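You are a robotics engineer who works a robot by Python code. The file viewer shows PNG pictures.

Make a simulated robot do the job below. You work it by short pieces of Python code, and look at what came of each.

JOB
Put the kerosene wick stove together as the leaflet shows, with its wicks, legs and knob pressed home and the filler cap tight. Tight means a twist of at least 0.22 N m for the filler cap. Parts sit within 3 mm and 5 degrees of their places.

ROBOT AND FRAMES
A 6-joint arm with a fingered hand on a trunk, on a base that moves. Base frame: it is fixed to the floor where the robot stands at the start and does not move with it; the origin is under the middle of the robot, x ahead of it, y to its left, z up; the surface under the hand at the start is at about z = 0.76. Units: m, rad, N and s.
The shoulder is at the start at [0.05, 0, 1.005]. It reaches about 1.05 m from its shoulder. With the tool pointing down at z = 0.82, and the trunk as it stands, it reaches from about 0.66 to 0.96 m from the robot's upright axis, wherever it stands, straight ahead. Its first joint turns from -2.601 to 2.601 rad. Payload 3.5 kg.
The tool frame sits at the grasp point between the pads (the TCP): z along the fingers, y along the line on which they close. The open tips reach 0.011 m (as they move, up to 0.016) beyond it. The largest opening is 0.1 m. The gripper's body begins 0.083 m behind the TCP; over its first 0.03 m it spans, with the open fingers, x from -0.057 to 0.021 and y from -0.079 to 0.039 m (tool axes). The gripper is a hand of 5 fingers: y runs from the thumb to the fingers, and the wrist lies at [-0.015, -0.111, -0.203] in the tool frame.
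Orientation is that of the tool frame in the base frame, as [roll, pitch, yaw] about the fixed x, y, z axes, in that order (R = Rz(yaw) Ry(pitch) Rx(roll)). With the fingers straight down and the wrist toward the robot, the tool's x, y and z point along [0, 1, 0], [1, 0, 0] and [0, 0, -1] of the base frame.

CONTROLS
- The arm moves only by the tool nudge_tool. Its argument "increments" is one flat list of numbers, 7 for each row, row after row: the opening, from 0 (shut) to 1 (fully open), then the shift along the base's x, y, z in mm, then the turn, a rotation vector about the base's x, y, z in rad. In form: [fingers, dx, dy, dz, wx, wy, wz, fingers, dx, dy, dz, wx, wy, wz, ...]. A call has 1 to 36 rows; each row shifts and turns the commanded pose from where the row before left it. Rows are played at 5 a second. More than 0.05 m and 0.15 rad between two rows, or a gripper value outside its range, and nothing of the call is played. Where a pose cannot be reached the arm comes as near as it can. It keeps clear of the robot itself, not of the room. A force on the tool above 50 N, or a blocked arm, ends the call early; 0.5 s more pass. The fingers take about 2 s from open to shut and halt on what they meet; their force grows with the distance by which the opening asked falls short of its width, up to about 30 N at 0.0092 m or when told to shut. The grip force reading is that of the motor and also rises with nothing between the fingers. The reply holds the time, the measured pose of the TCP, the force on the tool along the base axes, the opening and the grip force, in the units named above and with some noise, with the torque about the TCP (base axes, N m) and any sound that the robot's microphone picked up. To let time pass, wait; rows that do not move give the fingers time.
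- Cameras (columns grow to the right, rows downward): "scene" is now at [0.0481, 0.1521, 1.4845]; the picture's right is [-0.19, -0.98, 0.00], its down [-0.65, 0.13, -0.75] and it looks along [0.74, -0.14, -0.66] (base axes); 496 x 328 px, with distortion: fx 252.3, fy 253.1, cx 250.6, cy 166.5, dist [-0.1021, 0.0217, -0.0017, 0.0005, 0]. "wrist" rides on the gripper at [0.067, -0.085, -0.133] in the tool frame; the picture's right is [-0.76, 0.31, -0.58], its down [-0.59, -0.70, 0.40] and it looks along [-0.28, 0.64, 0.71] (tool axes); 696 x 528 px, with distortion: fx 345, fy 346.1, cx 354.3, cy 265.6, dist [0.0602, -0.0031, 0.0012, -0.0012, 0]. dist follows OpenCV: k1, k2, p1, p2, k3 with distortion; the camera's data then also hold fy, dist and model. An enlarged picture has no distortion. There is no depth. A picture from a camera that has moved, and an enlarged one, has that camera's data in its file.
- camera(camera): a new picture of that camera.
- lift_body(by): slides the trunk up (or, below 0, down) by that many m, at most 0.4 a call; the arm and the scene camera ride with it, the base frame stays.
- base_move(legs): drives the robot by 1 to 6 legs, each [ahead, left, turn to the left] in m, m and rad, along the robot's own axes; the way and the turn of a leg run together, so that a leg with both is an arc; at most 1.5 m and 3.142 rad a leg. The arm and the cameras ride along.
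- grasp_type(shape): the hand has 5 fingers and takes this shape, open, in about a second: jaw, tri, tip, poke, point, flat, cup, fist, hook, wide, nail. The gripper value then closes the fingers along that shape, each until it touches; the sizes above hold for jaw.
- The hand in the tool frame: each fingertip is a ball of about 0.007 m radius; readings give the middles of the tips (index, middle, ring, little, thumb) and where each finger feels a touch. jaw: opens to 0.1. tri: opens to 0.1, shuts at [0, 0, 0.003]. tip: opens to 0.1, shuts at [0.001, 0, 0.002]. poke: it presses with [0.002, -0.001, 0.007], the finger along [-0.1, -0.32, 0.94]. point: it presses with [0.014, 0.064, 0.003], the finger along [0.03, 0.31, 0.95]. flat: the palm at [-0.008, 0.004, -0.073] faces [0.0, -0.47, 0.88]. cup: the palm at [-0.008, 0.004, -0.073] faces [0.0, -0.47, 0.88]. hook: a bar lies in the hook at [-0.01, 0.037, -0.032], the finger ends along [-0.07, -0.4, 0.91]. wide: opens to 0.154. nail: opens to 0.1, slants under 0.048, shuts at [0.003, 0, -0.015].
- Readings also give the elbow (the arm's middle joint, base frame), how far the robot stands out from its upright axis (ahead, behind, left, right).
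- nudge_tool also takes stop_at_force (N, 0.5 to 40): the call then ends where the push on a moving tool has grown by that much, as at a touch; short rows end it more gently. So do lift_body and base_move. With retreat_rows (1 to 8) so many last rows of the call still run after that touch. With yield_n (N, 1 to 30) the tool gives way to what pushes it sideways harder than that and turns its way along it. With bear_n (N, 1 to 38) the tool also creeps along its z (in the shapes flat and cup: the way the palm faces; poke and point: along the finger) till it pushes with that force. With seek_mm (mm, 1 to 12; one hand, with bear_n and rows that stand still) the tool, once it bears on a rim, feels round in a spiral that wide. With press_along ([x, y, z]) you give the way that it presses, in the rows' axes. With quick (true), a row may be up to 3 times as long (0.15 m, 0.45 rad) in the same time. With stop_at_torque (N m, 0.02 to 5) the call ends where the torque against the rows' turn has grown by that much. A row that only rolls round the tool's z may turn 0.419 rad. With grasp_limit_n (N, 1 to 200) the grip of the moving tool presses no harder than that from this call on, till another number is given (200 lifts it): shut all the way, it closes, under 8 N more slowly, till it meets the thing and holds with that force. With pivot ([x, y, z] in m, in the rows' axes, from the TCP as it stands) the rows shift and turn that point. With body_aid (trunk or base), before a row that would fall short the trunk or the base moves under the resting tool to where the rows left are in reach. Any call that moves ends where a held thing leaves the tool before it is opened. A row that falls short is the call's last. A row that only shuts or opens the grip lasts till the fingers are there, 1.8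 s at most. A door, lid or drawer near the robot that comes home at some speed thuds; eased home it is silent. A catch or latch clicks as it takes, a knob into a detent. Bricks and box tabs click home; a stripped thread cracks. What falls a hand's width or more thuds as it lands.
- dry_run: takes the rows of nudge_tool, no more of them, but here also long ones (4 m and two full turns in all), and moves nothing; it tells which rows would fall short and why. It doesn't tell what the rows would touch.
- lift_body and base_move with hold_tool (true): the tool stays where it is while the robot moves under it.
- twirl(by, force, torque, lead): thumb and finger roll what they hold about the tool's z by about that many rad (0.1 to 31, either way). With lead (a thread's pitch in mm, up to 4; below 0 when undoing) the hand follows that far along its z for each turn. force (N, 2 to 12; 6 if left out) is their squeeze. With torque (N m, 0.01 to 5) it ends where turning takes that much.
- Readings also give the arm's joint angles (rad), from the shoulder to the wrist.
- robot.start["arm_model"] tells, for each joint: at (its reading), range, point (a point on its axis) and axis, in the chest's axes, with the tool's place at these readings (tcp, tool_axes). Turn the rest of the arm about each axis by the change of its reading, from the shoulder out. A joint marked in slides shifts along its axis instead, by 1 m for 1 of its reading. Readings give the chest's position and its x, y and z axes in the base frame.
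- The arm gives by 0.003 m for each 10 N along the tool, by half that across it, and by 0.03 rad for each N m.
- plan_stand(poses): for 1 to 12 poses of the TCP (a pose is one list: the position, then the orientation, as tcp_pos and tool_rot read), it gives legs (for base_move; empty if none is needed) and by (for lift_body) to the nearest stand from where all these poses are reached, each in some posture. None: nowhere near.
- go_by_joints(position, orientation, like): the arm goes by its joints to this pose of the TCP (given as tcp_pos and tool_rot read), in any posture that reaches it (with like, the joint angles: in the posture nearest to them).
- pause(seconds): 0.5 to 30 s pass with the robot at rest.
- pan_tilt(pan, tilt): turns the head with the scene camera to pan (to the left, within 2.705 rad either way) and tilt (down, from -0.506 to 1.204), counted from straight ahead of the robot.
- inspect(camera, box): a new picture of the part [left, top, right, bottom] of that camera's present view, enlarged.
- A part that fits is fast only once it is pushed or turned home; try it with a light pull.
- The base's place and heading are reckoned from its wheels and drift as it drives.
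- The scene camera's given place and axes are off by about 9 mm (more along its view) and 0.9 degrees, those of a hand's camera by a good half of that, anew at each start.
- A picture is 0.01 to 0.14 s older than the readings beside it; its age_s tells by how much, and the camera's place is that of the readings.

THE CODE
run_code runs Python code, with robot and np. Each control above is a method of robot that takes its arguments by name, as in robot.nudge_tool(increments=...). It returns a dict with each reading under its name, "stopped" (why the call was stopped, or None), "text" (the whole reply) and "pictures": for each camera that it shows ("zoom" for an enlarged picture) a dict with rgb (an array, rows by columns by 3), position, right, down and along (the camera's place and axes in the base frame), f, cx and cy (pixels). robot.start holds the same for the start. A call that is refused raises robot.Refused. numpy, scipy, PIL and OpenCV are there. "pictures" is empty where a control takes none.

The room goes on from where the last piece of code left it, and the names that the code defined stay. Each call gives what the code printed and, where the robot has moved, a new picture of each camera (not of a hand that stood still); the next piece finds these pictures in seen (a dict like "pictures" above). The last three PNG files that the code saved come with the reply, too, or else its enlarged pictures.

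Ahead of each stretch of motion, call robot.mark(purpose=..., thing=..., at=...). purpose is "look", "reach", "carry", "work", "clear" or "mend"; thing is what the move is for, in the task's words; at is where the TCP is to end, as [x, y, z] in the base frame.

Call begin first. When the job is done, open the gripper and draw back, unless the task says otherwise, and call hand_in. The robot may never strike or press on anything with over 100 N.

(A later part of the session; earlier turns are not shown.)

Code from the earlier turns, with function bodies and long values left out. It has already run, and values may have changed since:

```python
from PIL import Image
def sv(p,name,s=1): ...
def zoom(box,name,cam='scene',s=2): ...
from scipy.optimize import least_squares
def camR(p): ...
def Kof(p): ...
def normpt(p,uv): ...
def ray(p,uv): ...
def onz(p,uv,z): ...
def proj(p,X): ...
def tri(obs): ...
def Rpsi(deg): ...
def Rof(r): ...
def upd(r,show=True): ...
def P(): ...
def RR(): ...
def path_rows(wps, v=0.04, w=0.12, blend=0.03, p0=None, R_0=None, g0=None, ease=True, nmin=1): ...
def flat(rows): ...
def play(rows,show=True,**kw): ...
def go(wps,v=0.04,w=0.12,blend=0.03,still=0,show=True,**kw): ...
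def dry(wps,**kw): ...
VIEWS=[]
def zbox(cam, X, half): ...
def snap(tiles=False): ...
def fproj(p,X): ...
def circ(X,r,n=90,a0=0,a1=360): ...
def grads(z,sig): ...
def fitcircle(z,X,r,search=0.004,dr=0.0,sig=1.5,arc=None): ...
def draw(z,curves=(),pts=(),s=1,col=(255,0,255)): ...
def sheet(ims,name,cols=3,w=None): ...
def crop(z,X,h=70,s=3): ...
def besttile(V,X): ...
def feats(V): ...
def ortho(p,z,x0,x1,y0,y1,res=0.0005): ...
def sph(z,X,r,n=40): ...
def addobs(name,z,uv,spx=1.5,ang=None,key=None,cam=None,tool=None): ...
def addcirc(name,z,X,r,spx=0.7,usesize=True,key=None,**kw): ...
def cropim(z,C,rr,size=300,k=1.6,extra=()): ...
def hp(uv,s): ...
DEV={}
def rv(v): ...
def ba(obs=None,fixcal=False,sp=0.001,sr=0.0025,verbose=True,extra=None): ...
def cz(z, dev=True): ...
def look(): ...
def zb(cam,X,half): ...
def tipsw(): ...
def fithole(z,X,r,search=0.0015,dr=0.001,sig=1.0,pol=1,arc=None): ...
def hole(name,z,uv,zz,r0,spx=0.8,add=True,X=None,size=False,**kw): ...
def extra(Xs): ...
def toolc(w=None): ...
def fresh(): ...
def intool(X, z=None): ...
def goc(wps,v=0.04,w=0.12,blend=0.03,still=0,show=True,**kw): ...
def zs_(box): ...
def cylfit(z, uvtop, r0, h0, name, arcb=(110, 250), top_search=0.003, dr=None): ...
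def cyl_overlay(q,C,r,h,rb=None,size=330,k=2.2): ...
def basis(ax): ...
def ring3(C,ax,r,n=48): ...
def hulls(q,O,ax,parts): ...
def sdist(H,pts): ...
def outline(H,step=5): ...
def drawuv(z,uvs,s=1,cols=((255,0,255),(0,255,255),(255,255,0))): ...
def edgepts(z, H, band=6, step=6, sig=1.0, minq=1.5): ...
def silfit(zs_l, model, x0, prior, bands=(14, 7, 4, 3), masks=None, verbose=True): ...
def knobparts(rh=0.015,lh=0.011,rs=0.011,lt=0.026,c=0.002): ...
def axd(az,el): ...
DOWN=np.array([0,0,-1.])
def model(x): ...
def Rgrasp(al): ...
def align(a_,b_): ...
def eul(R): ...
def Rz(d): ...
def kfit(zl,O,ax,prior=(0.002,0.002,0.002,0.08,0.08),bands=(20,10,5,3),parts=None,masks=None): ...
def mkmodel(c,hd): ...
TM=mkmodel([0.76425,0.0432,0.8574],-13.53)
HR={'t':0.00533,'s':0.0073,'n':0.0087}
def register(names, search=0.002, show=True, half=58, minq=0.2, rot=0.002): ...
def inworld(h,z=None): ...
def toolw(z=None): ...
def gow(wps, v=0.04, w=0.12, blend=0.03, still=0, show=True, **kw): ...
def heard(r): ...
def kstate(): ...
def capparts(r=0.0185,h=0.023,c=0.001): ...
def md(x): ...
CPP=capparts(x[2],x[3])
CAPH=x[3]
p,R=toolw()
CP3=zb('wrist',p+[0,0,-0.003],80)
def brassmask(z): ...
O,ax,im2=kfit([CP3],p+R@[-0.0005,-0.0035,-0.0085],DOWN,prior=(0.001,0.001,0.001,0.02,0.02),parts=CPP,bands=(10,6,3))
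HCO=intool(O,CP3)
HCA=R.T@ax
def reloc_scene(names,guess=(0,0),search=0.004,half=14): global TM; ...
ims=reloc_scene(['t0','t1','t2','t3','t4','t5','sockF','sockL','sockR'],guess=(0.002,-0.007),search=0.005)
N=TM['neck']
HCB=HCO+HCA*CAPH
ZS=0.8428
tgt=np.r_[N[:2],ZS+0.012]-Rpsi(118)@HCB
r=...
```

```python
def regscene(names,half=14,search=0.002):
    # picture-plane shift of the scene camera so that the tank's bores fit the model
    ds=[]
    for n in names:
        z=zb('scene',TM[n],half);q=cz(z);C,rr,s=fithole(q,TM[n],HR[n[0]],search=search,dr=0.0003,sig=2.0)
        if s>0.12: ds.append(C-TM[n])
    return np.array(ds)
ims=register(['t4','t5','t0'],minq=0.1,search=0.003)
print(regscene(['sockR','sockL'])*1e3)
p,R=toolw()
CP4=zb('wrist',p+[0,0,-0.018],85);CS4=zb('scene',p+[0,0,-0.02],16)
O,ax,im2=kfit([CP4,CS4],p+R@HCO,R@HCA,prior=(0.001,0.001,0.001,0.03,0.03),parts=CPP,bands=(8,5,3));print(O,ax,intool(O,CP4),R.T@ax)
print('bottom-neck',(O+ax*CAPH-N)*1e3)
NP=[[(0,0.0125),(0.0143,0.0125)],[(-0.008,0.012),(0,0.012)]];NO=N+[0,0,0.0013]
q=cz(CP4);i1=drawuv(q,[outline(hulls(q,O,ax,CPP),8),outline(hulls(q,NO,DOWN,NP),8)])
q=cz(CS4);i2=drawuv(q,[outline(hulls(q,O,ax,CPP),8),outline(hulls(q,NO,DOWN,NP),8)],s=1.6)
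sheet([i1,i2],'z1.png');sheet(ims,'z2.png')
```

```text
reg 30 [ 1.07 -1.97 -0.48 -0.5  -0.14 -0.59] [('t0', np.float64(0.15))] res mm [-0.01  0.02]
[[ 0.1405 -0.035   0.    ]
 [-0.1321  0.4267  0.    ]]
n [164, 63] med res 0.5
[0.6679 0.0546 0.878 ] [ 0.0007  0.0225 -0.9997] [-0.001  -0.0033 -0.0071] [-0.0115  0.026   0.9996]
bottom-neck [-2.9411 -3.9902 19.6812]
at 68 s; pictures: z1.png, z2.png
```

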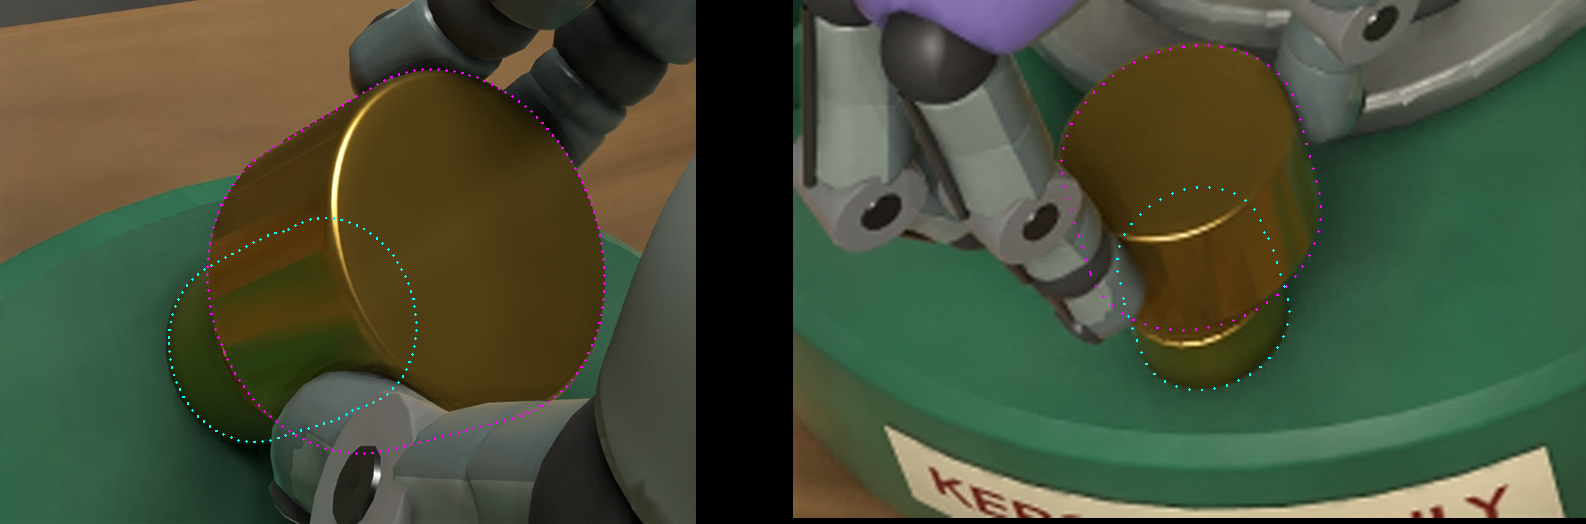

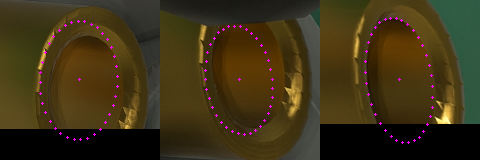

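```python
HCO=intool(O,CP4);HCA=R.T@ax;HCB=HCO+HCA*CAPH
RC=align(ax,DOWN)@R
r=gow([(np.r_[N[:2],ZS+0.004]-RC@HCB,RC,0)],v=0.005,still=1)
def capstate(save=True):
    global HCO,HCA,HCB
    V=look();k=len(VIEWS)-1
    p,R=toolc();zw=zb('wrist',p+[0,0,-0.016],85);zs2=zb('scene',p+[0,0,-0.016],16)
    # neck outline in the wrist picture gives the camera's offset
    def md(x): return [(NO+[x[0],x[1],0],DOWN,NP[:1])]
    Hc=hulls(cz(zw),p+R@HCO,R@HCA,CPP)
    x,i0=silfit([zw],md,[0,0],[0.002,0.002],bands=(25,12,6,3),masks=[lambda e:sdist(Hc,e)>4],verbose=False)
    DEV[k]=np.r_[-x,0,0,0,0];p,R=toolw()
    O,ax,im2=kfit([zw,zs2],p+R@HCO,R@HCA,prior=(0.001,0.001,0.001,0.02,0.02),parts=CPP,bands=(8,5,3))
    print('dev',x*1e3,'bottom-neck',(O+ax*CAPH-N)*1e3,'ax',ax,'in hand',intool(O,zw))
    ims=[drawuv(cz(z),[outline(hulls(cz(z),O,ax,CPP),8),outline(hulls(cz(z),NO,DOWN,NP),8)],s=s) for z,s in ((zw,1),(zs2,1.6))];sheet(ims,'z1.png')
    return O,ax
O,ax=capstate()
```

```text
t 69.4 p [0.67   0.0656 0.8675] tilt/psi [  0.74   0.95 118.01] F [-0.6, -0.4, -1.2] T [0.01, -0.03, -0.01] gap 0.0272 gf 12.1 STOP: None
view 31 cam in tool [  65.8  -85.5 -132.4]
n [158, 76] med res 0.42
dev [0.0928 3.3024] bottom-neck [ 1.9229  0.7508 15.8241] ax [-0.0057  0.0086 -0.9999] in hand [-0.0013 -0.0033 -0.0071]
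at 69 s; pictures: scene, wrist, z1.png
```

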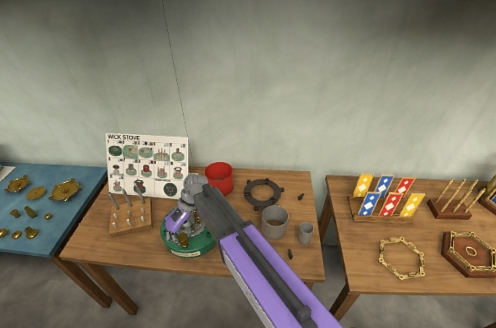

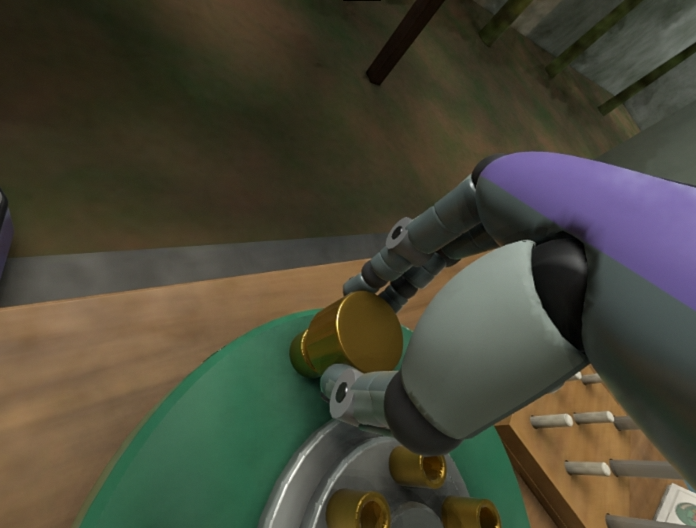

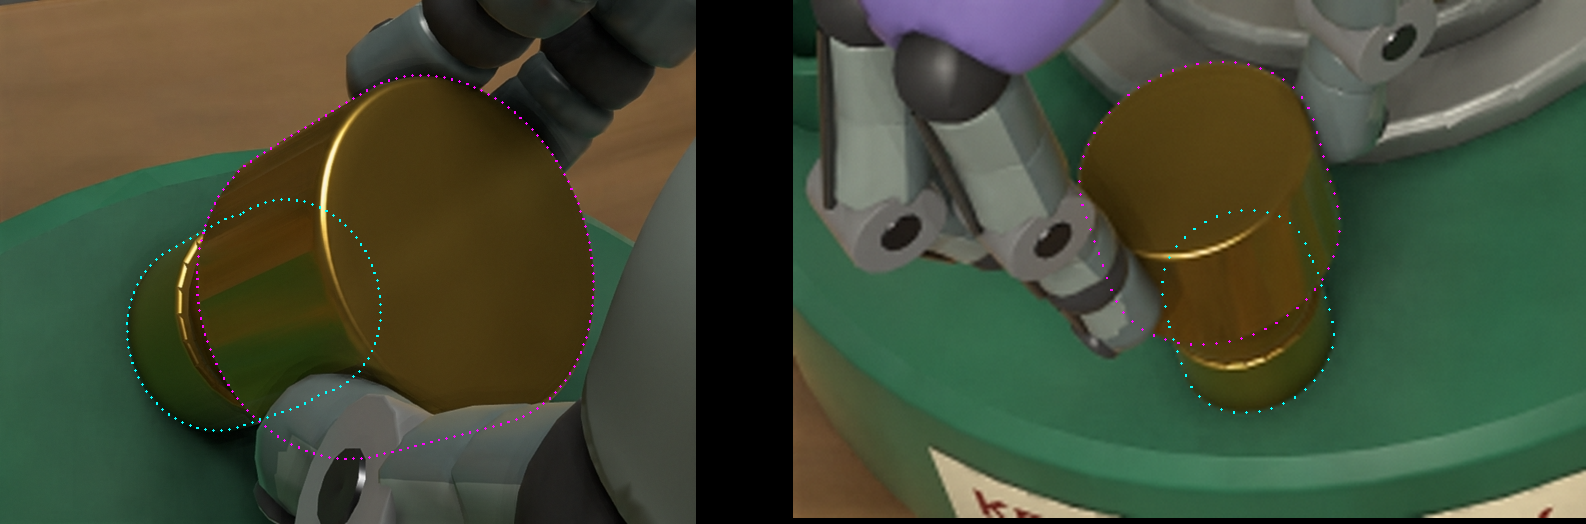

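```python
rows=[[0,-1.0,-0.4,-1.5,0,0,0],[0,-0.7,-0.3,-1.5,0,0,0]]+[[0,0,0,-2.5,0,0,0]]*11
r=play(rows,stop_at_force=3.5); print(r['fingertips'], r.get('touch'),heard(r))
V=look();p,R=toolc();zw=zb('wrist',p+[0,0,-0.016],85);zs2=zb('scene',p+[0,0,-0.016],16)
O,ax,im2=kfit([zs2],p+R@HCO,R@HCA,prior=(0.002,0.002,0.0005,0.02,0.02),parts=CPP,bands=(8,5,3))
print((p+R@HCB-N)*1e3,(O+ax*CAPH-N)*1e3,ax)
sheet([Image.fromarray(zw['rgb']),drawuv(cz(zs2),[outline(hulls(cz(zs2),O,ax,CPP),8),outline(hulls(cz(zs2),NO,DOWN,NP),8)],s=1.6)],'z1.png')
```

```text
t 72.3 p [0.6677 0.064  0.8442] tilt/psi [  0.74   0.84 118.01] F [-1.7, -0.1, -0.2] T [0.12, 0.01, 0.0] gap 0.0262 gf 12.3 STOP: stopped in row 12: the force on the tool changed by as much as was asked; the commanded pose now lies on the row's line, as far along as the tool got
[[0.0091, 0.0191, 0.0035], [-0.0091, 0.02, 0.0043], [-0.0228, -0.0206, -0.0535], [-0.032, -0.0177, -0.0629], [-0.0006, -0.026, 0.0034]] [[0.0072, 0.0135, 0.0038], [-0.0074, 0.0148, 0.0041], None, None, [-0.0014, -0.021, 0.0035]] []
view 32 cam in tool [  66.8  -85.1 -132.9]
n [81] med res 0.31
[-1.6752  2.5307 -6.7149] [-0.3458  0.1109 -6.7365] [ 0.0009 -0.0006 -1.    ]
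at 72 s; pictures: scene, wrist, z1.png
```

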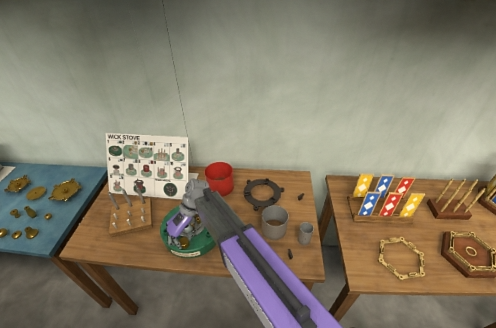

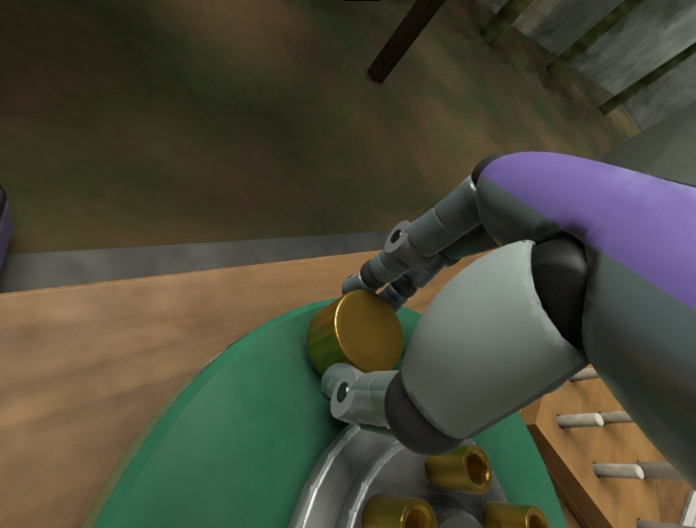

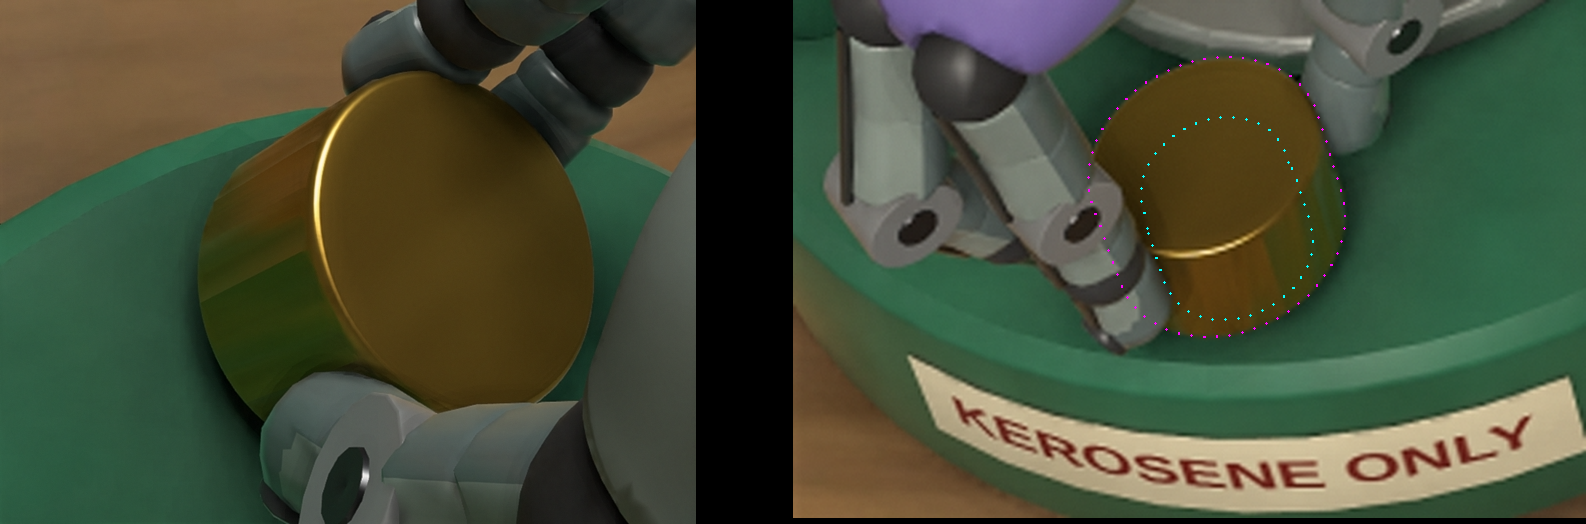

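```python
robot.mark(purpose='work',thing='filler cap',at=[0.670,0.059,0.841])
def turn(deg,step=0.1,g=0,**kw):
    p,R=fresh();piv=R@np.array([HCO[0],HCO[1],0.004])
    n=int(np.ceil(abs(np.radians(deg))/step));rows=[[g,0,0,0,0,0,np.radians(deg)/n]]*n
    r=play(rows,pivot=[float(v) for v in piv],**kw);print(r['fingertips'][:2],r['fingertips'][4],r.get('touch'),heard(r),[l for l in r['text'].split('\n') if 'allow' in l]);return r
r=turn(-80,bear_n=3,stop_at_torque=0.25)
print(r['text'].split('\n')[-1])
V=look();p,R=toolc();zw=zb('wrist',p+[0,0,-0.010],85);zs2=zb('scene',p+[0,0,-0.016],30)
sheet([Image.fromarray(zw['rgb']),drawuv(cz(zs2),[outline(hulls(cz(zs2),O,ax,CPP),8)],s=1.6)],'z1.png')
```

```text
t 75.6 p [0.672  0.065  0.8437] tilt/psi [ 0.86  1.12 38.07] F [-5.9, 1.6, 2.4] T [0.03, 0.01, 0.03] gap 0.0264 gf 11.8 STOP: None
[[0.0094, 0.0175, 0.0043], [-0.0084, 0.0191, 0.0039]] [-0.0001, -0.0267, 0.0029] [[0.0068, 0.0137, 0.0043], [-0.0069, 0.0155, 0.0047], None, None, [-0.0005, -0.0221, 0.0035]] [] ["joints allow a turn about the tool's z of: [2.967, -2.618]"]
head pan, tilt: [-0.194, 0.719]
view 33 cam in tool [  65.7  -84.5 -134. ]
at 76 s; pictures: scene, wrist, z1.png
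```

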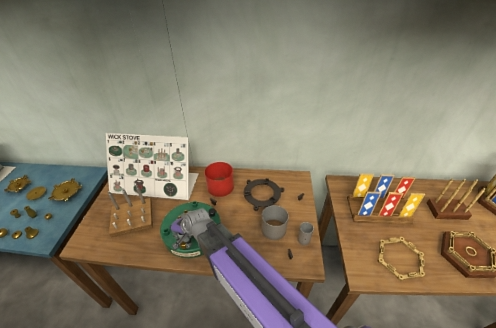

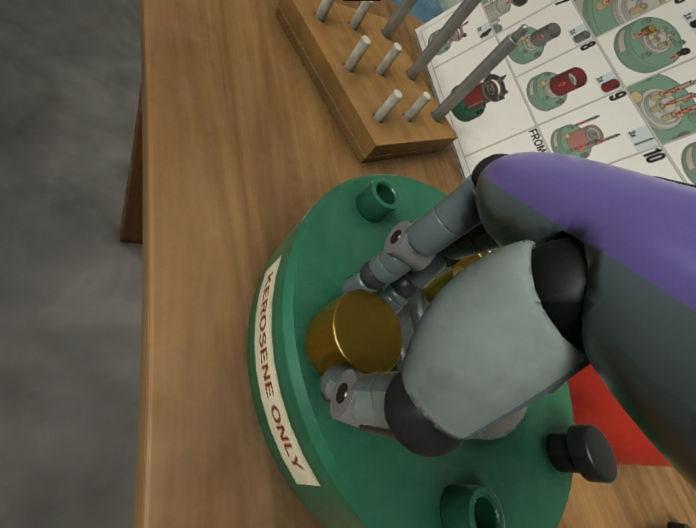

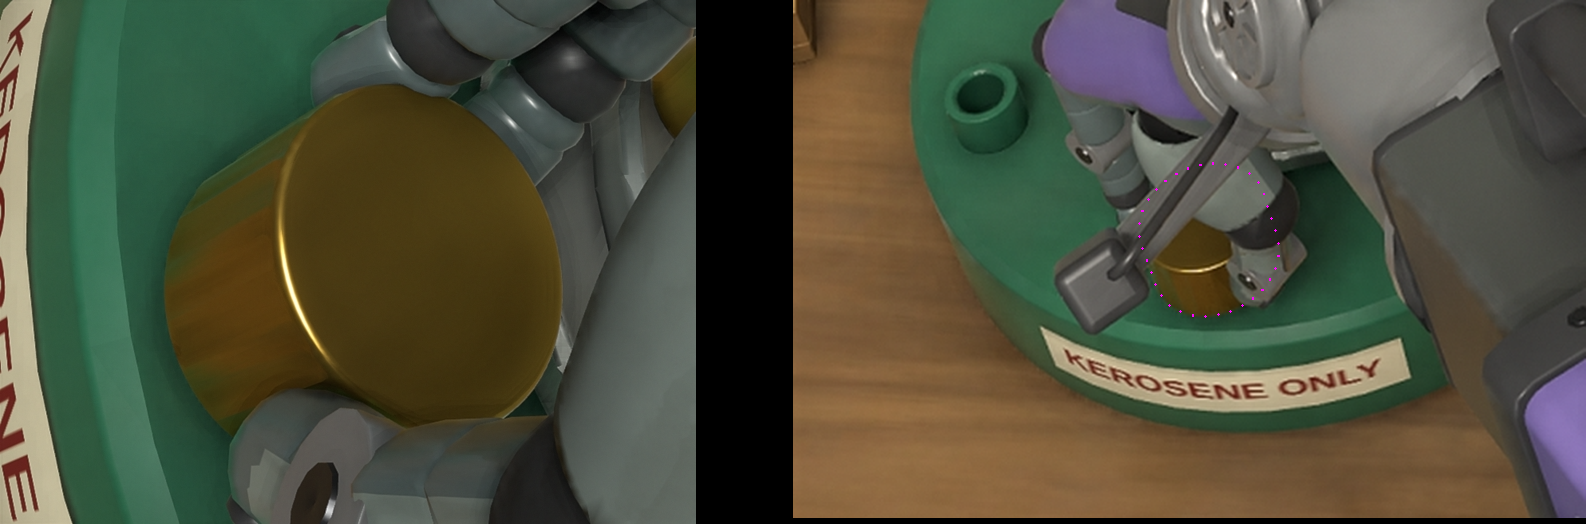

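```python
def turn(deg,step=0.1,g=0,shift=(0,0,0),**kw):
    p,R=fresh();piv=R@np.array([HCO[0],HCO[1],0.004])
    n=int(np.ceil(abs(np.radians(deg))/step));rows=[[g,0,0,0,0,0,np.radians(deg)/n] for i in range(n)]
    m=min(n,3)
    for i in range(m): rows[i][1:4]=list(np.array(shift)/m)
    r=play(rows,pivot=[float(v) for v in piv],**kw);print(r['fingertips'][:2],r['fingertips'][4],r.get('touch'),heard(r),[l for l in r['text'].split('\n') if 'allow' in l]);return r
r=turn(-80,shift=(-1.3,0.3,0),bear_n=3,stop_at_torque=0.25)
if not r['stopped']:
    F=np.array(r['ft_force'])
    r=turn(-78,shift=(*np.clip(F[:2]*0.2,-1.5,1.5),0),bear_n=3,stop_at_torque=0.25)
V=look();p,R=toolc();zw=zb('wrist',p+[0,0,-0.010],85);zs2=zb('scene',p+[0,0,-0.016],30)
sheet([Image.fromarray(zw['rgb']),drawuv(cz(zs2),[outline(hulls(cz(zs2),O,ax,CPP),8)],s=1.6)],'z1.png');print(p)
```

```text
t 78.9 p [0.6743 0.0612 0.8424] tilt/psi [  0.86   1.12 -42.26] F [-0.2, 1.6, 2.7] T [0.0, 0.02, -0.01] gap 0.0272 gf 12.5 STOP: None
[[0.0088, 0.0173, 0.0036], [-0.0084, 0.0191, 0.0039]] [-0.0008, -0.028, 0.0032] [[0.0071, 0.0131, 0.0048], [-0.0065, 0.0149, 0.0034], None, None, [-0.0016, -0.0221, 0.0035]] [] ["joints allow a turn about the tool's z of: [1.745, -4.189]"]
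t 82.1 p [0.6694 0.0582 0.8424] tilt/psi [   1.15    0.78 -120.06] F [-2.5, 1.3, 2.2] T [-0.03, -0.02, 0.03] gap 0.0273 gf 12.2 STOP: None
[[0.0088, 0.0173, 0.0036], [-0.0084, 0.0191, 0.0039]] [-0.0008, -0.028, 0.0032] [[0.0068, 0.0131, 0.0036], [-0.0072, 0.0156, 0.0043], None, None, [-0.0013, -0.022, 0.0031]] [] ["joints allow a turn about the tool's z of: [0.349, -5.585]"]
view 34 cam in tool [  66.8  -85.8 -132.8]
[0.6708 0.0584 0.8423]
at 82 s; pictures: scene, wrist, z1.png
```

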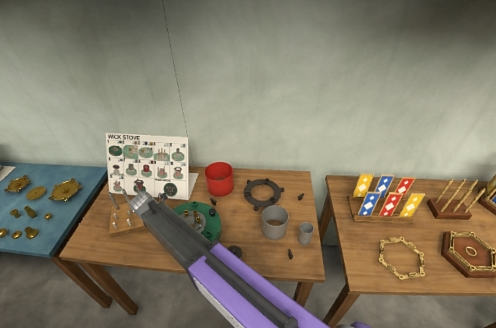

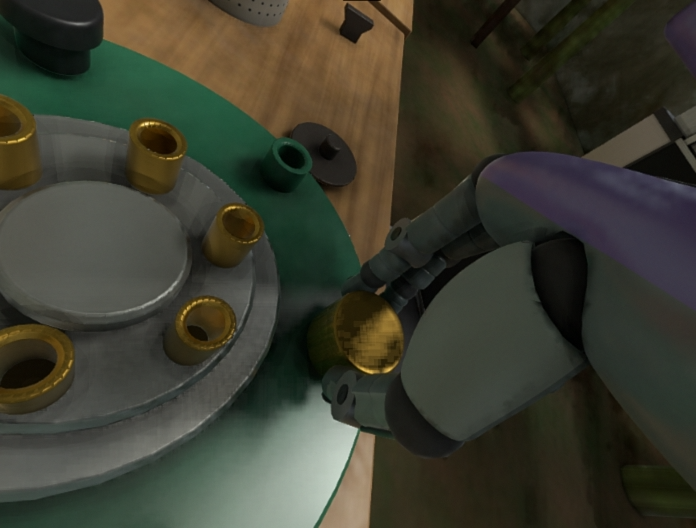

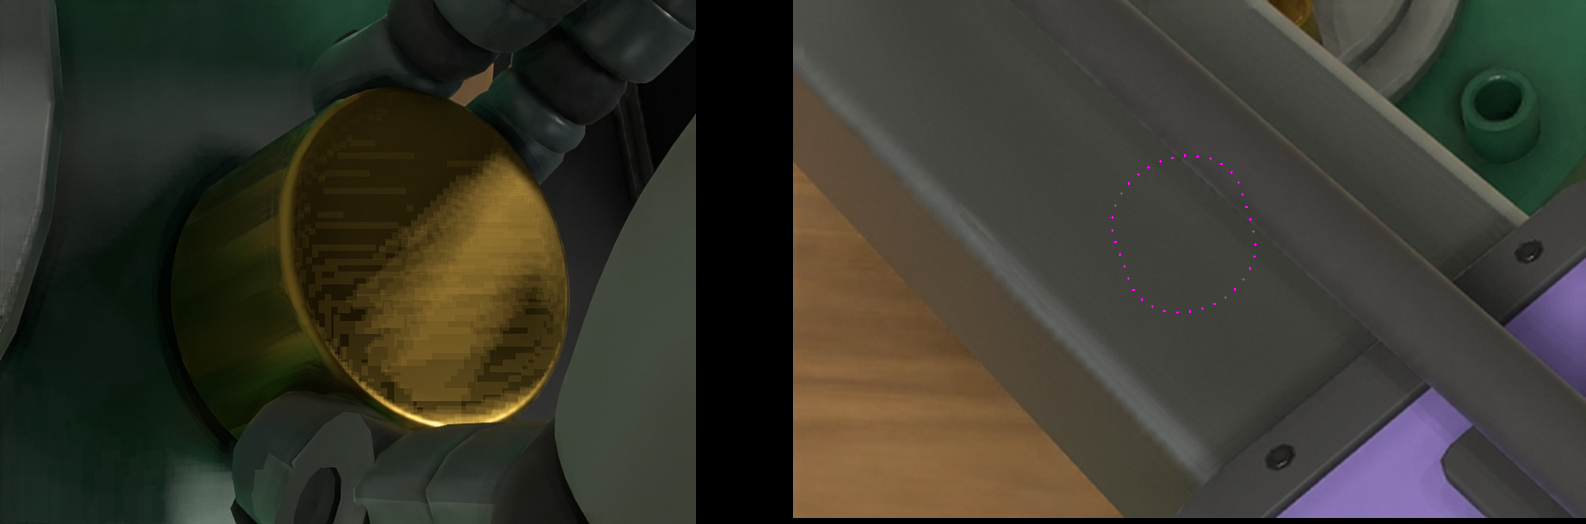

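```python
p,R=fresh();cc=p+R@np.array([HCO[0],HCO[1],0.004]);print('cap axis by hand',cc,N)
r=play([[0.5,0,0,0,0,0,0]])
cx=np.array([0.6705,0.0598])
def onaxis(ps,z,off): return (np.r_[cx,z]-Rpsi(ps)@[off[0],off[1],0],ps,0.5)
r=goc([onaxis(-90,0.846,(-0.0005,-0.001)),onaxis(-20,0.847,(-0.0005,-0.001)),onaxis(50,0.846,(-0.0005,-0.001)),onaxis(90,0.8425,(-0.0008,-0.0028))],w=0.14,blend=0)
V=look();p,R=toolc();zw=zb('wrist',p+[0,0,-0.010],85);zs2=zb('scene',p+[0,0,-0.012],16)
def md(x): return [(np.array([N[0]+x[0],N[1]+x[1],x[2]]),DOWN,CPP),(np.array([N[0]+x[3],N[1]+x[4],x[2]]),DOWN,CPP)]
x,ims=silfit([zw,zs2],md,[0,0,0.8497,0,0],[0.002,0.002,0.002,0.0003,0.0003],bands=(14,8,5,3));print(x)
print('in hand',intool(md(x)[0][0],zw));sheet(ims,'z1.png')
```

```text
cap axis by hand [0.6717 0.0618 0.8383] [0.6708 0.0591 0.8335]
t 83.8 p [0.671  0.0596 0.8414] tilt/psi [   0.97    0.89 -119.95] F [-0.1, 1.0, 0.1] T [0.0, 0.02, 0.0] gap 0.0509 gf 0.1 STOP: None
t 89.8 p [0.6687 0.0638 0.842 ] tilt/psi [-0.23  0.49 90.09] F [-0.7, -0.2, 0.0] T [-0.05, -0.02, 0.03] gap 0.051 gf 0.1 STOP: None
   cam-based [0.6678 0.0629 0.8428] [-0.31  0.51 90.09] err mm [-1.9  0.3  0.3]
view 35 cam in tool [  66.6  -85.8 -133.7]
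n [65, 88] med res 0.48
[ 0.0002  0.0009  0.8505 -0.0002  0.    ]
in hand [-0.0033 -0.0029 -0.0077]
at 90 s; pictures: scene, wrist, z1.png
```

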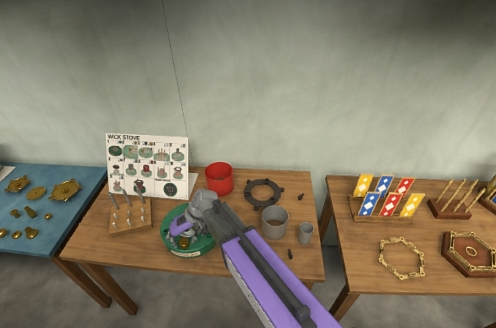

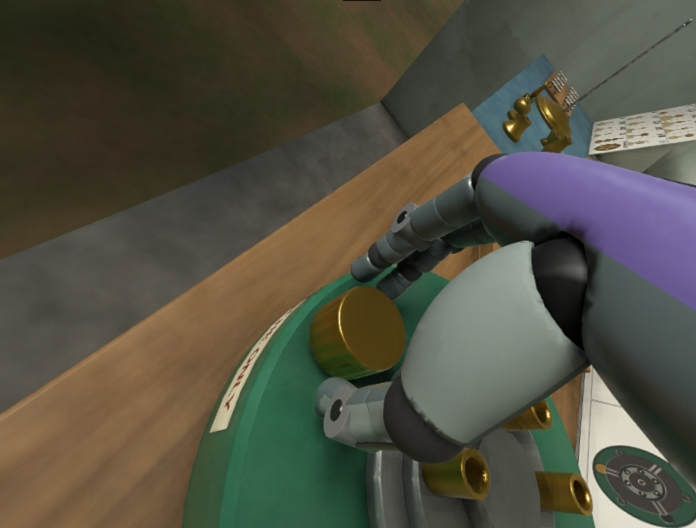

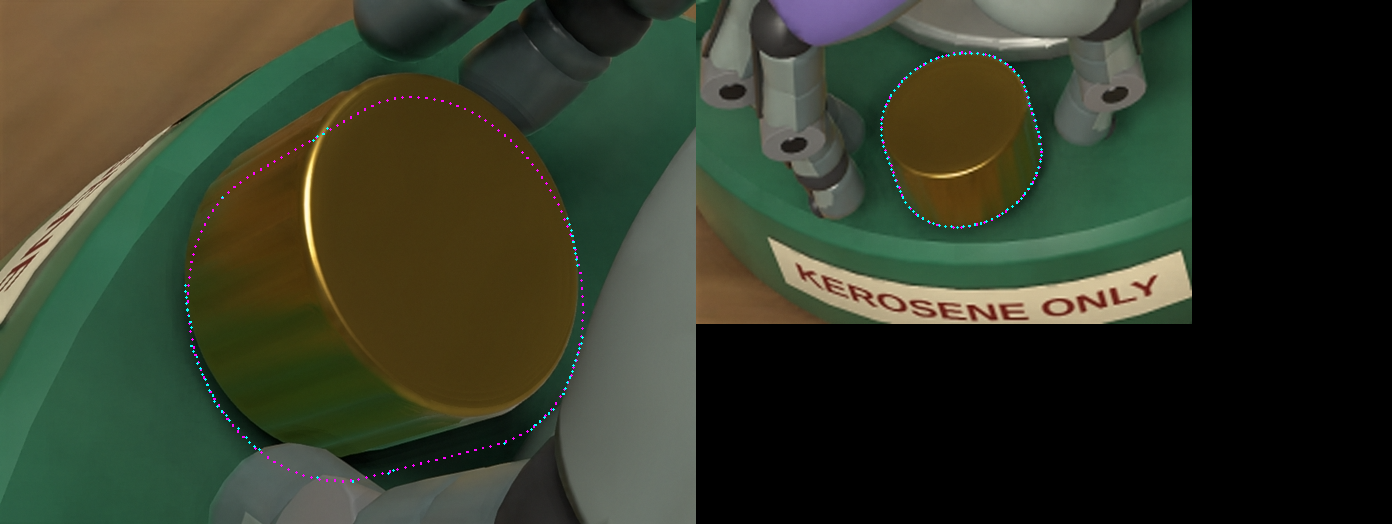

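```python
O2,ax2,ims=kfit([zw],p+R@[-0.002,0.0005,-0.0077],DOWN,prior=(0.002,0.002,0.0005,0.004,0.004),parts=CPP,bands=(14,8,5,3));h=intool(O2,zw);print(h,O2-N);ims[0].save('z1.png')
d=R@np.r_[h[:2]-[-0.0007,-0.003],0]*1e3;print(d)
r=play([[0.5,d[0],d[1],-0.8,0,0,0],[0,0,0,0,0,0,0],[0,0,0,0,0,0,0],[0,0,0,0,0,0,0]],grasp_limit_n=16);print(r['fingertips'],r.get('touch'),r.get('mean force'))
```

```text
n [179] med res 0.29
[-0.0015 -0.0007 -0.0079] [-0.0016  0.0032  0.0173]
[ 0.766   2.3375 -0.0165]
t 92.0 p [0.6685 0.066  0.8411] tilt/psi [-0.11  0.49 89.79] F [-0.5, -0.3, -0.6] T [-0.02, -0.01, -0.04] gap 0.0271 gf 16.3 STOP: None
[[0.0093, 0.0178, 0.0043], [-0.0095, 0.0195, 0.0031], [-0.0229, -0.0197, -0.0507], [-0.0312, -0.0175, -0.0592], [0.0006, -0.0265, 0.0031]] [[0.0082, 0.0135, 0.0039], [-0.0071, 0.0144, 0.0032], None, None, [0.0011, -0.0216, 0.0028]] [-0.23, -0.42, -0.15]
at 92 s; pictures: scene, wrist, z1.png
```

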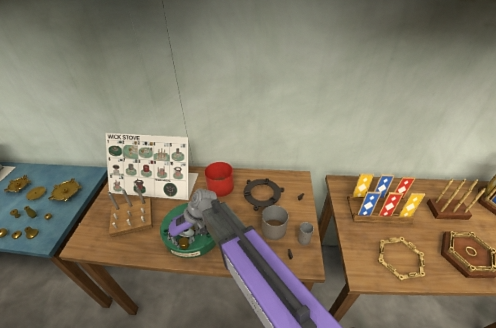

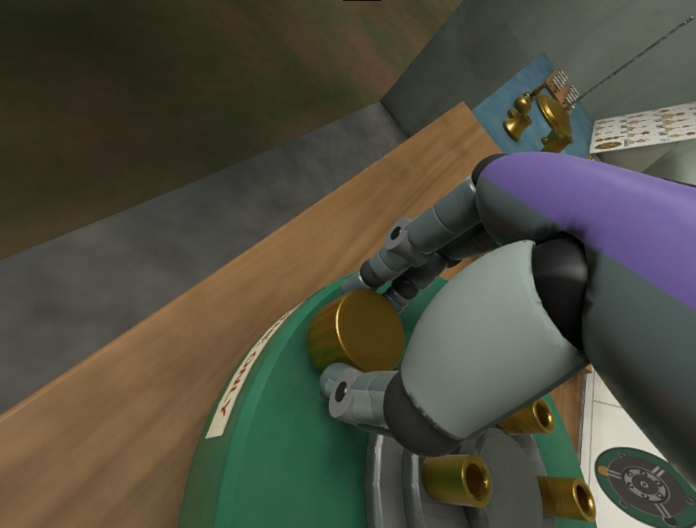

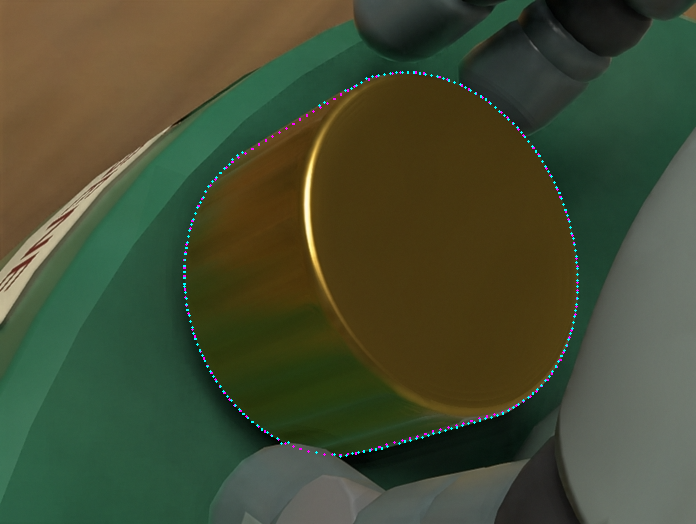

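```python
HCO=np.array([-0.0005,-0.003,-0.0085])
r=turn(-95,step=0.07,bear_n=3,stop_at_torque=0.24)
if not r['stopped']:
    F=np.array(r['ft_force'])
    r=turn(-105,step=0.07,shift=(*np.clip(F[:2]*0.2,-1.5,1.5),0),bear_n=3,stop_at_torque=0.24)
print(r['text'])
```

```text
t 97.5 p [0.6738 0.063  0.8404] tilt/psi [-0.11  0.32 -5.26] F [-0.4, 0.3, 2.4] T [0.0, 0.02, 0.06] gap 0.0274 gf 16.0 STOP: None
[[0.0093, 0.0178, 0.0043], [-0.0083, 0.0192, 0.0044]] [-0.001, -0.0272, 0.0025] [[0.0075, 0.0142, 0.0033], [-0.0064, 0.0155, 0.0046], None, None, [-0.0011, -0.0226, 0.0033]] [] ["joints allow a turn about the tool's z of: [2.269, -3.491]"]
t 103.4 p [0.6674 0.0601 0.8403] tilt/psi [  -0.06    0.44 -110.17] F [1.8, 0.0, 3.7] T [0.01, -0.01, 0.01] gap 0.0269 gf 16.3 STOP: None
[[0.0082, 0.0189, 0.0043], [-0.009, 0.0179, 0.0046]] [-0.0003, -0.028, 0.0032] [[0.0074, 0.0135, 0.0035], [-0.0072, 0.0144, 0.0039], None, None, [-0.0013, -0.0221, 0.0026]] [] ["joints allow a turn about the tool's z of: [0.524, -5.411]"]
clock: 103.4
tcp_pos: [0.6674, 0.0601, 0.8403]
tool_rot: [-3.134, 0.001, -0.352]
ft_force: [1.8, 0.0, 3.7]
wrist_torque: [0.01, -0.01, 0.01]
finger_gap: 0.0269
grasp_force: 16.3
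shape: tri
fingertips: [[0.0082, 0.0189, 0.0043], [-0.009, 0.0179, 0.0046], [-0.0228, -0.0198, -0.0551], [-0.0318, -0.0169, -0.0627], [-0.0003, -0.028, 0.0032]]
touch: [[0.0074, 0.0135, 0.0035], [-0.0072, 0.0144, 0.0039], -, -, [-0.0013, -0.0221, 0.0026]]
joint angles: [-0.625, 1.37, 0.0, 0.229, -0.363, -1.897, 2.515]
elbow: [0.6118, 0.1073, 1.0677]
joints allow a turn about the tool's z of: [0.524, -5.411]
trunk travel left (down, up): [-0.681, 0.029]
robot x, y, heading: [0.077, -0.2365, -0.005]
stands out: [0.708, 0.34, 0.47, 0.319]
chest position: [0.0764, -0.2333, 1.187]
chest axes: [[1.0, -0.0076, -0.0007], [0.0076, 1.0, -0.0015], [0.0007, 0.0015, 1.0]]
head pan, tilt: [-0.194, 0.719]
at 103 s; pictures: scene, wrist
```

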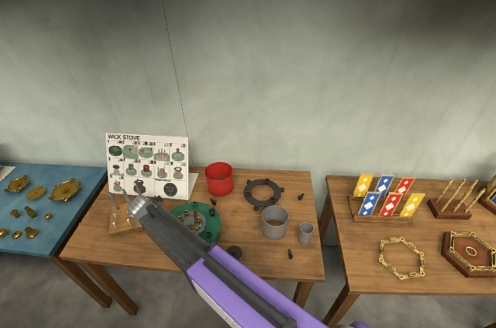

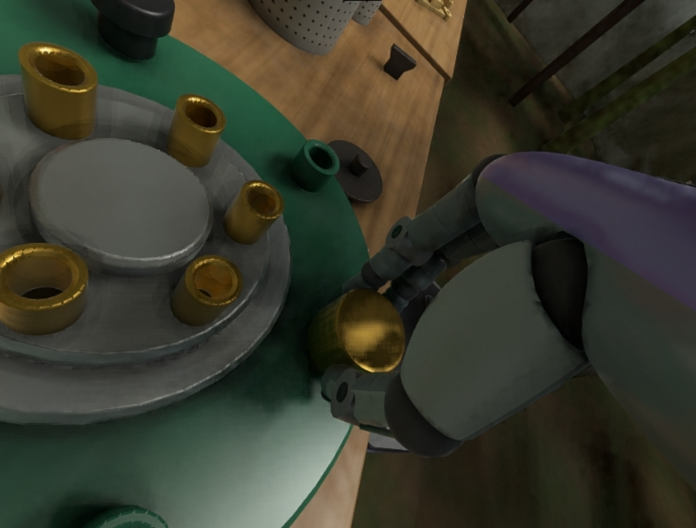

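```python
r=play([[0.5,0,0,0,0,0,0]])
cx=np.array([0.670,0.0615])
r=goc([onaxis(-80,0.844,(-0.0005,-0.001)),onaxis(-20,0.846,(-0.0005,-0.001)),onaxis(50,0.845,(-0.0005,-0.001)),onaxis(90,0.8412,(-0.0008,-0.0028))],w=0.14,blend=0)
V=look();p,R=toolc();zw=zb('wrist',p+[0,0,-0.010],85);zs3=zb('scene',p+[0,0,-0.012],16)
def md(x): return (np.array([N[0]+x[1],N[1]+x[2],x[0]]),DOWN,CPP)
for z in (zs2,zs3):
    x,ims=silfit([z],md,[0.8497,0,0],[0.003,0.00001,0.00001],bands=(10,5,3));print(x)
O2,ax2,im2=kfit([zw],p+R@[-0.001,-0.002,-0.008],DOWN,prior=(0.002,0.002,0.0005,0.004,0.004),parts=CPP,bands=(25,14,8,5,3));h=intool(O2,zw);print(h,O2-N)
sheet(ims+im2,'z1.png')
```

```text
t 105.6 p [0.6672 0.06   0.8402] tilt/psi [  -0.06    0.44 -110.05] F [-0.2, -0.4, 0.2] T [-0.01, -0.02, 0.0] gap 0.0522 gf 0.1 STOP: None
t 111.3 p [0.6667 0.0661 0.8405] tilt/psi [ 0.   -0.03 89.68] F [-0.5, 0.9, -0.4] T [0.01, 0.03, 0.0] gap 0.0522 gf 0.0 STOP: None
   cam-based [0.6672 0.0659 0.8422] [-0.3  -0.05 89.75] err mm [-2.   1.6  1. ]
view 36 cam in tool [  65.6  -85.3 -134.4]
n [88] med res 0.26
[ 0.8503 -0.      0.    ]
n [88] med res 0.25
[ 0.8494 -0.      0.    ]
n [179] med res 0.35
[-0.0027 -0.0034 -0.0081] [-0.001   0.0034  0.0168]
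at 111 s; pictures: scene, wrist, z1.png
```

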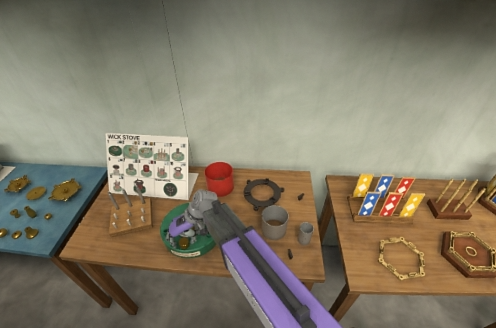

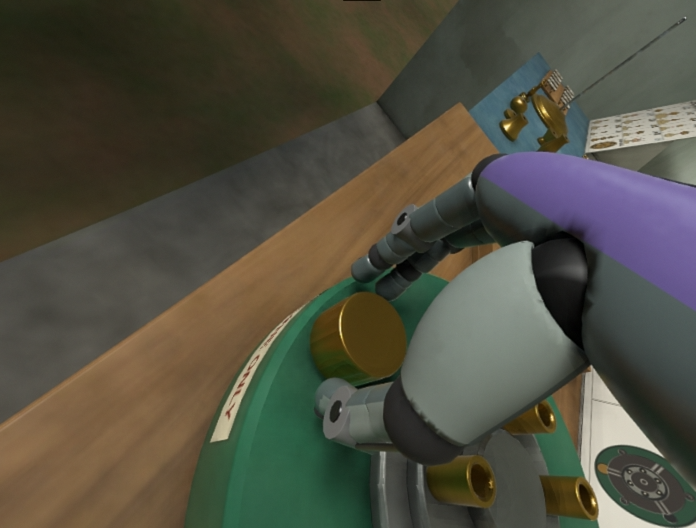

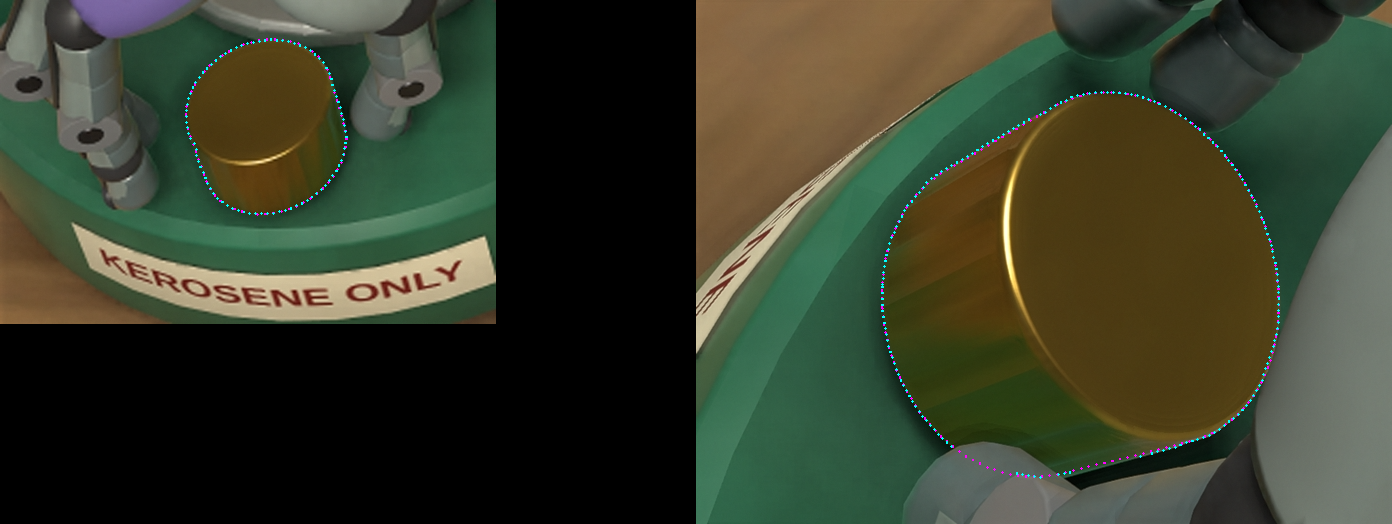

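```python
d=R@np.r_[h[:2]-[-0.0007,-0.003],0]*1e3;print(d)
r=play([[0.5,d[0],d[1],-0.5,0,0,0],[0,0,0,0,0,0,0],[0,0,0,0,0,0,0],[0,0,0,0,0,0,0]],grasp_limit_n=16);print(r['fingertips'],r.get('touch'),r.get('mean force'))
F=np.array(r['ft_force'])
r=turn(-105,step=0.08,shift=(*np.clip(F[:2]*0.2,-1.5,1.5),0),bear_n=3,stop_at_torque=0.24)
if not r['stopped']:
    F=np.array(r['ft_force'])
    r=turn(-112,step=0.08,shift=(*np.clip(F[:2]*0.2,-1.5,1.5),0),bear_n=3,stop_at_torque=0.24)
```

```text
[ 2.035  -0.4199  0.0104]
t 113.1 p [0.6683 0.0661 0.8401] tilt/psi [ 0.   -0.02 89.56] F [-0.6, 0.8, -0.4] T [0.1, -0.02, 0.01] gap 0.029 gf 11.2 STOP: None
[[0.0083, 0.0185, 0.0042], [-0.009, 0.0191, 0.004], [-0.0224, -0.0176, -0.0435], [-0.0329, -0.0155, -0.0514], [-0.0006, -0.0271, 0.0042]] [[0.0063, 0.0136, 0.0048], [-0.0076, 0.0145, 0.0046], None, None, [0.0005, -0.0223, 0.0023]] [-0.23, 1.41, 0.25]
t 118.2 p [0.6734 0.0635 0.8391] tilt/psi [  0.29  -0.21 -15.46] F [2.8, -0.2, 2.9] T [-0.02, 0.01, 0.02] gap 0.0268 gf 15.9 STOP: None
[[0.0089, 0.017, 0.0039], [-0.009, 0.0191, 0.004]] [-0.0007, -0.027, 0.0039] [[0.0077, 0.0142, 0.0038], [-0.0075, 0.0156, 0.0041], None, None, [0.0002, -0.0216, 0.0026]] [] ["joints allow a turn about the tool's z of: [2.094, -3.665]"]
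t 123.6 p [0.6672 0.0591 0.8378] tilt/psi [   0.     -0.32 -127.36] F [-0.2, -3.5, 2.7] T [-0.02, -0.01, 0.0] gap 0.0268 gf 16.7 STOP: None
[[0.0089, 0.017, 0.0039], [-0.009, 0.0191, 0.004]] [-0.0001, -0.0267, 0.0034] [[0.0072, 0.0133, 0.0037], [-0.0076, 0.014, 0.0042], None, None, [0.0004, -0.0223, 0.0032]] [] ["joints allow a turn about the tool's z of: [0.175, -5.585]"]
at 124 s; pictures: scene, wrist
```

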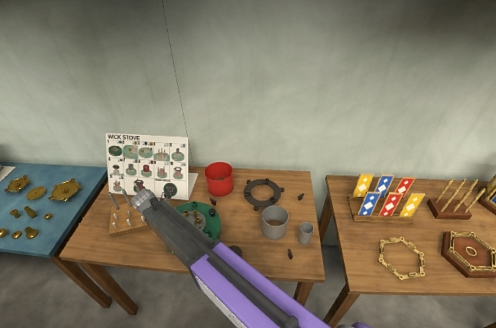

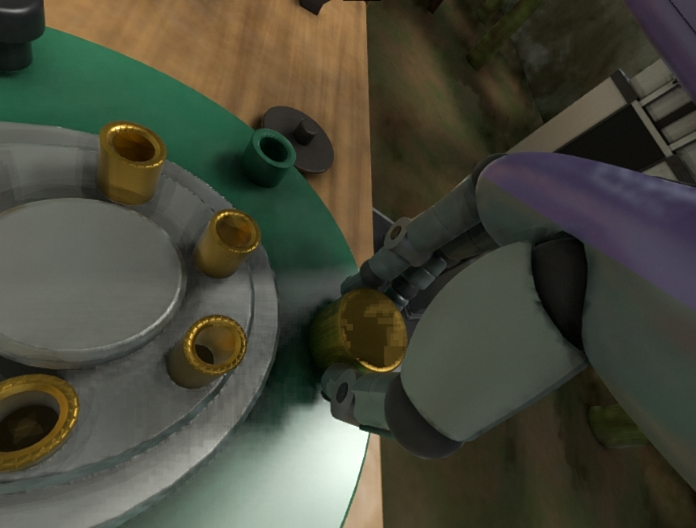

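```python
def regrip(ps,z):
    global zw,zs3
    r=play([[0.5,0,0,0,0,0,0]],show=False)
    r=goc([onaxis(-90,z+0.003,(-0.0005,-0.001)),onaxis(-20,z+0.005,(-0.0005,-0.001)),onaxis(50,z+0.004,(-0.0005,-0.001)),onaxis(ps,z,(-0.0008,-0.0028))],w=0.145,blend=0)
    V=look();p,R=toolc();zw=zb('wrist',p+[0,0,-0.010],85);zs3=zb('scene',p+[0,0,-0.012],16)
    md=lambda x:(np.array([N[0]+x[1],N[1]+x[2],x[0]]),DOWN,CPP)
    x,ims=silfit([zs3],md,[0.8485,0,0],[0.003,0.00001,0.00001],bands=(10,5,3));print('cap top',x[0])
    O2,ax2,im2=kfit([zw],np.array([N[0]-0.001,N[1]+0.003,x[0]+0.0008]),DOWN,prior=(0.002,0.002,0.0005,0.004,0.004),parts=CPP,bands=(25,14,8,5,3));h=intool(O2,zw);print(h,O2-N)
    sheet(ims+im2,'z1.png');return h,R
cx=np.array([0.671,0.0612])
h,R=regrip(112,0.8402)
```

```text
t 132.2 p [0.6678 0.0653 0.8402] tilt/psi [ -0.11   0.09 112.04] F [-0.1, 0.3, -0.1] T [0.03, 0.03, 0.0] gap 0.0522 gf 0.0 STOP: None
   cam-based [0.6671 0.0634 0.8389] [ -0.17   0.12 112.13] err mm [-2.1 -0.1 -1.3]
view 37 cam in tool [  66.8  -86.5 -131.7]
n [88] med res 0.23
cap top 0.8485451149695592
n [172] med res 0.34
[-0.0012 -0.0031 -0.0087] [-0.0014  0.0019  0.0142]
at 132 s; pictures: scene, wrist, z1.png
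```

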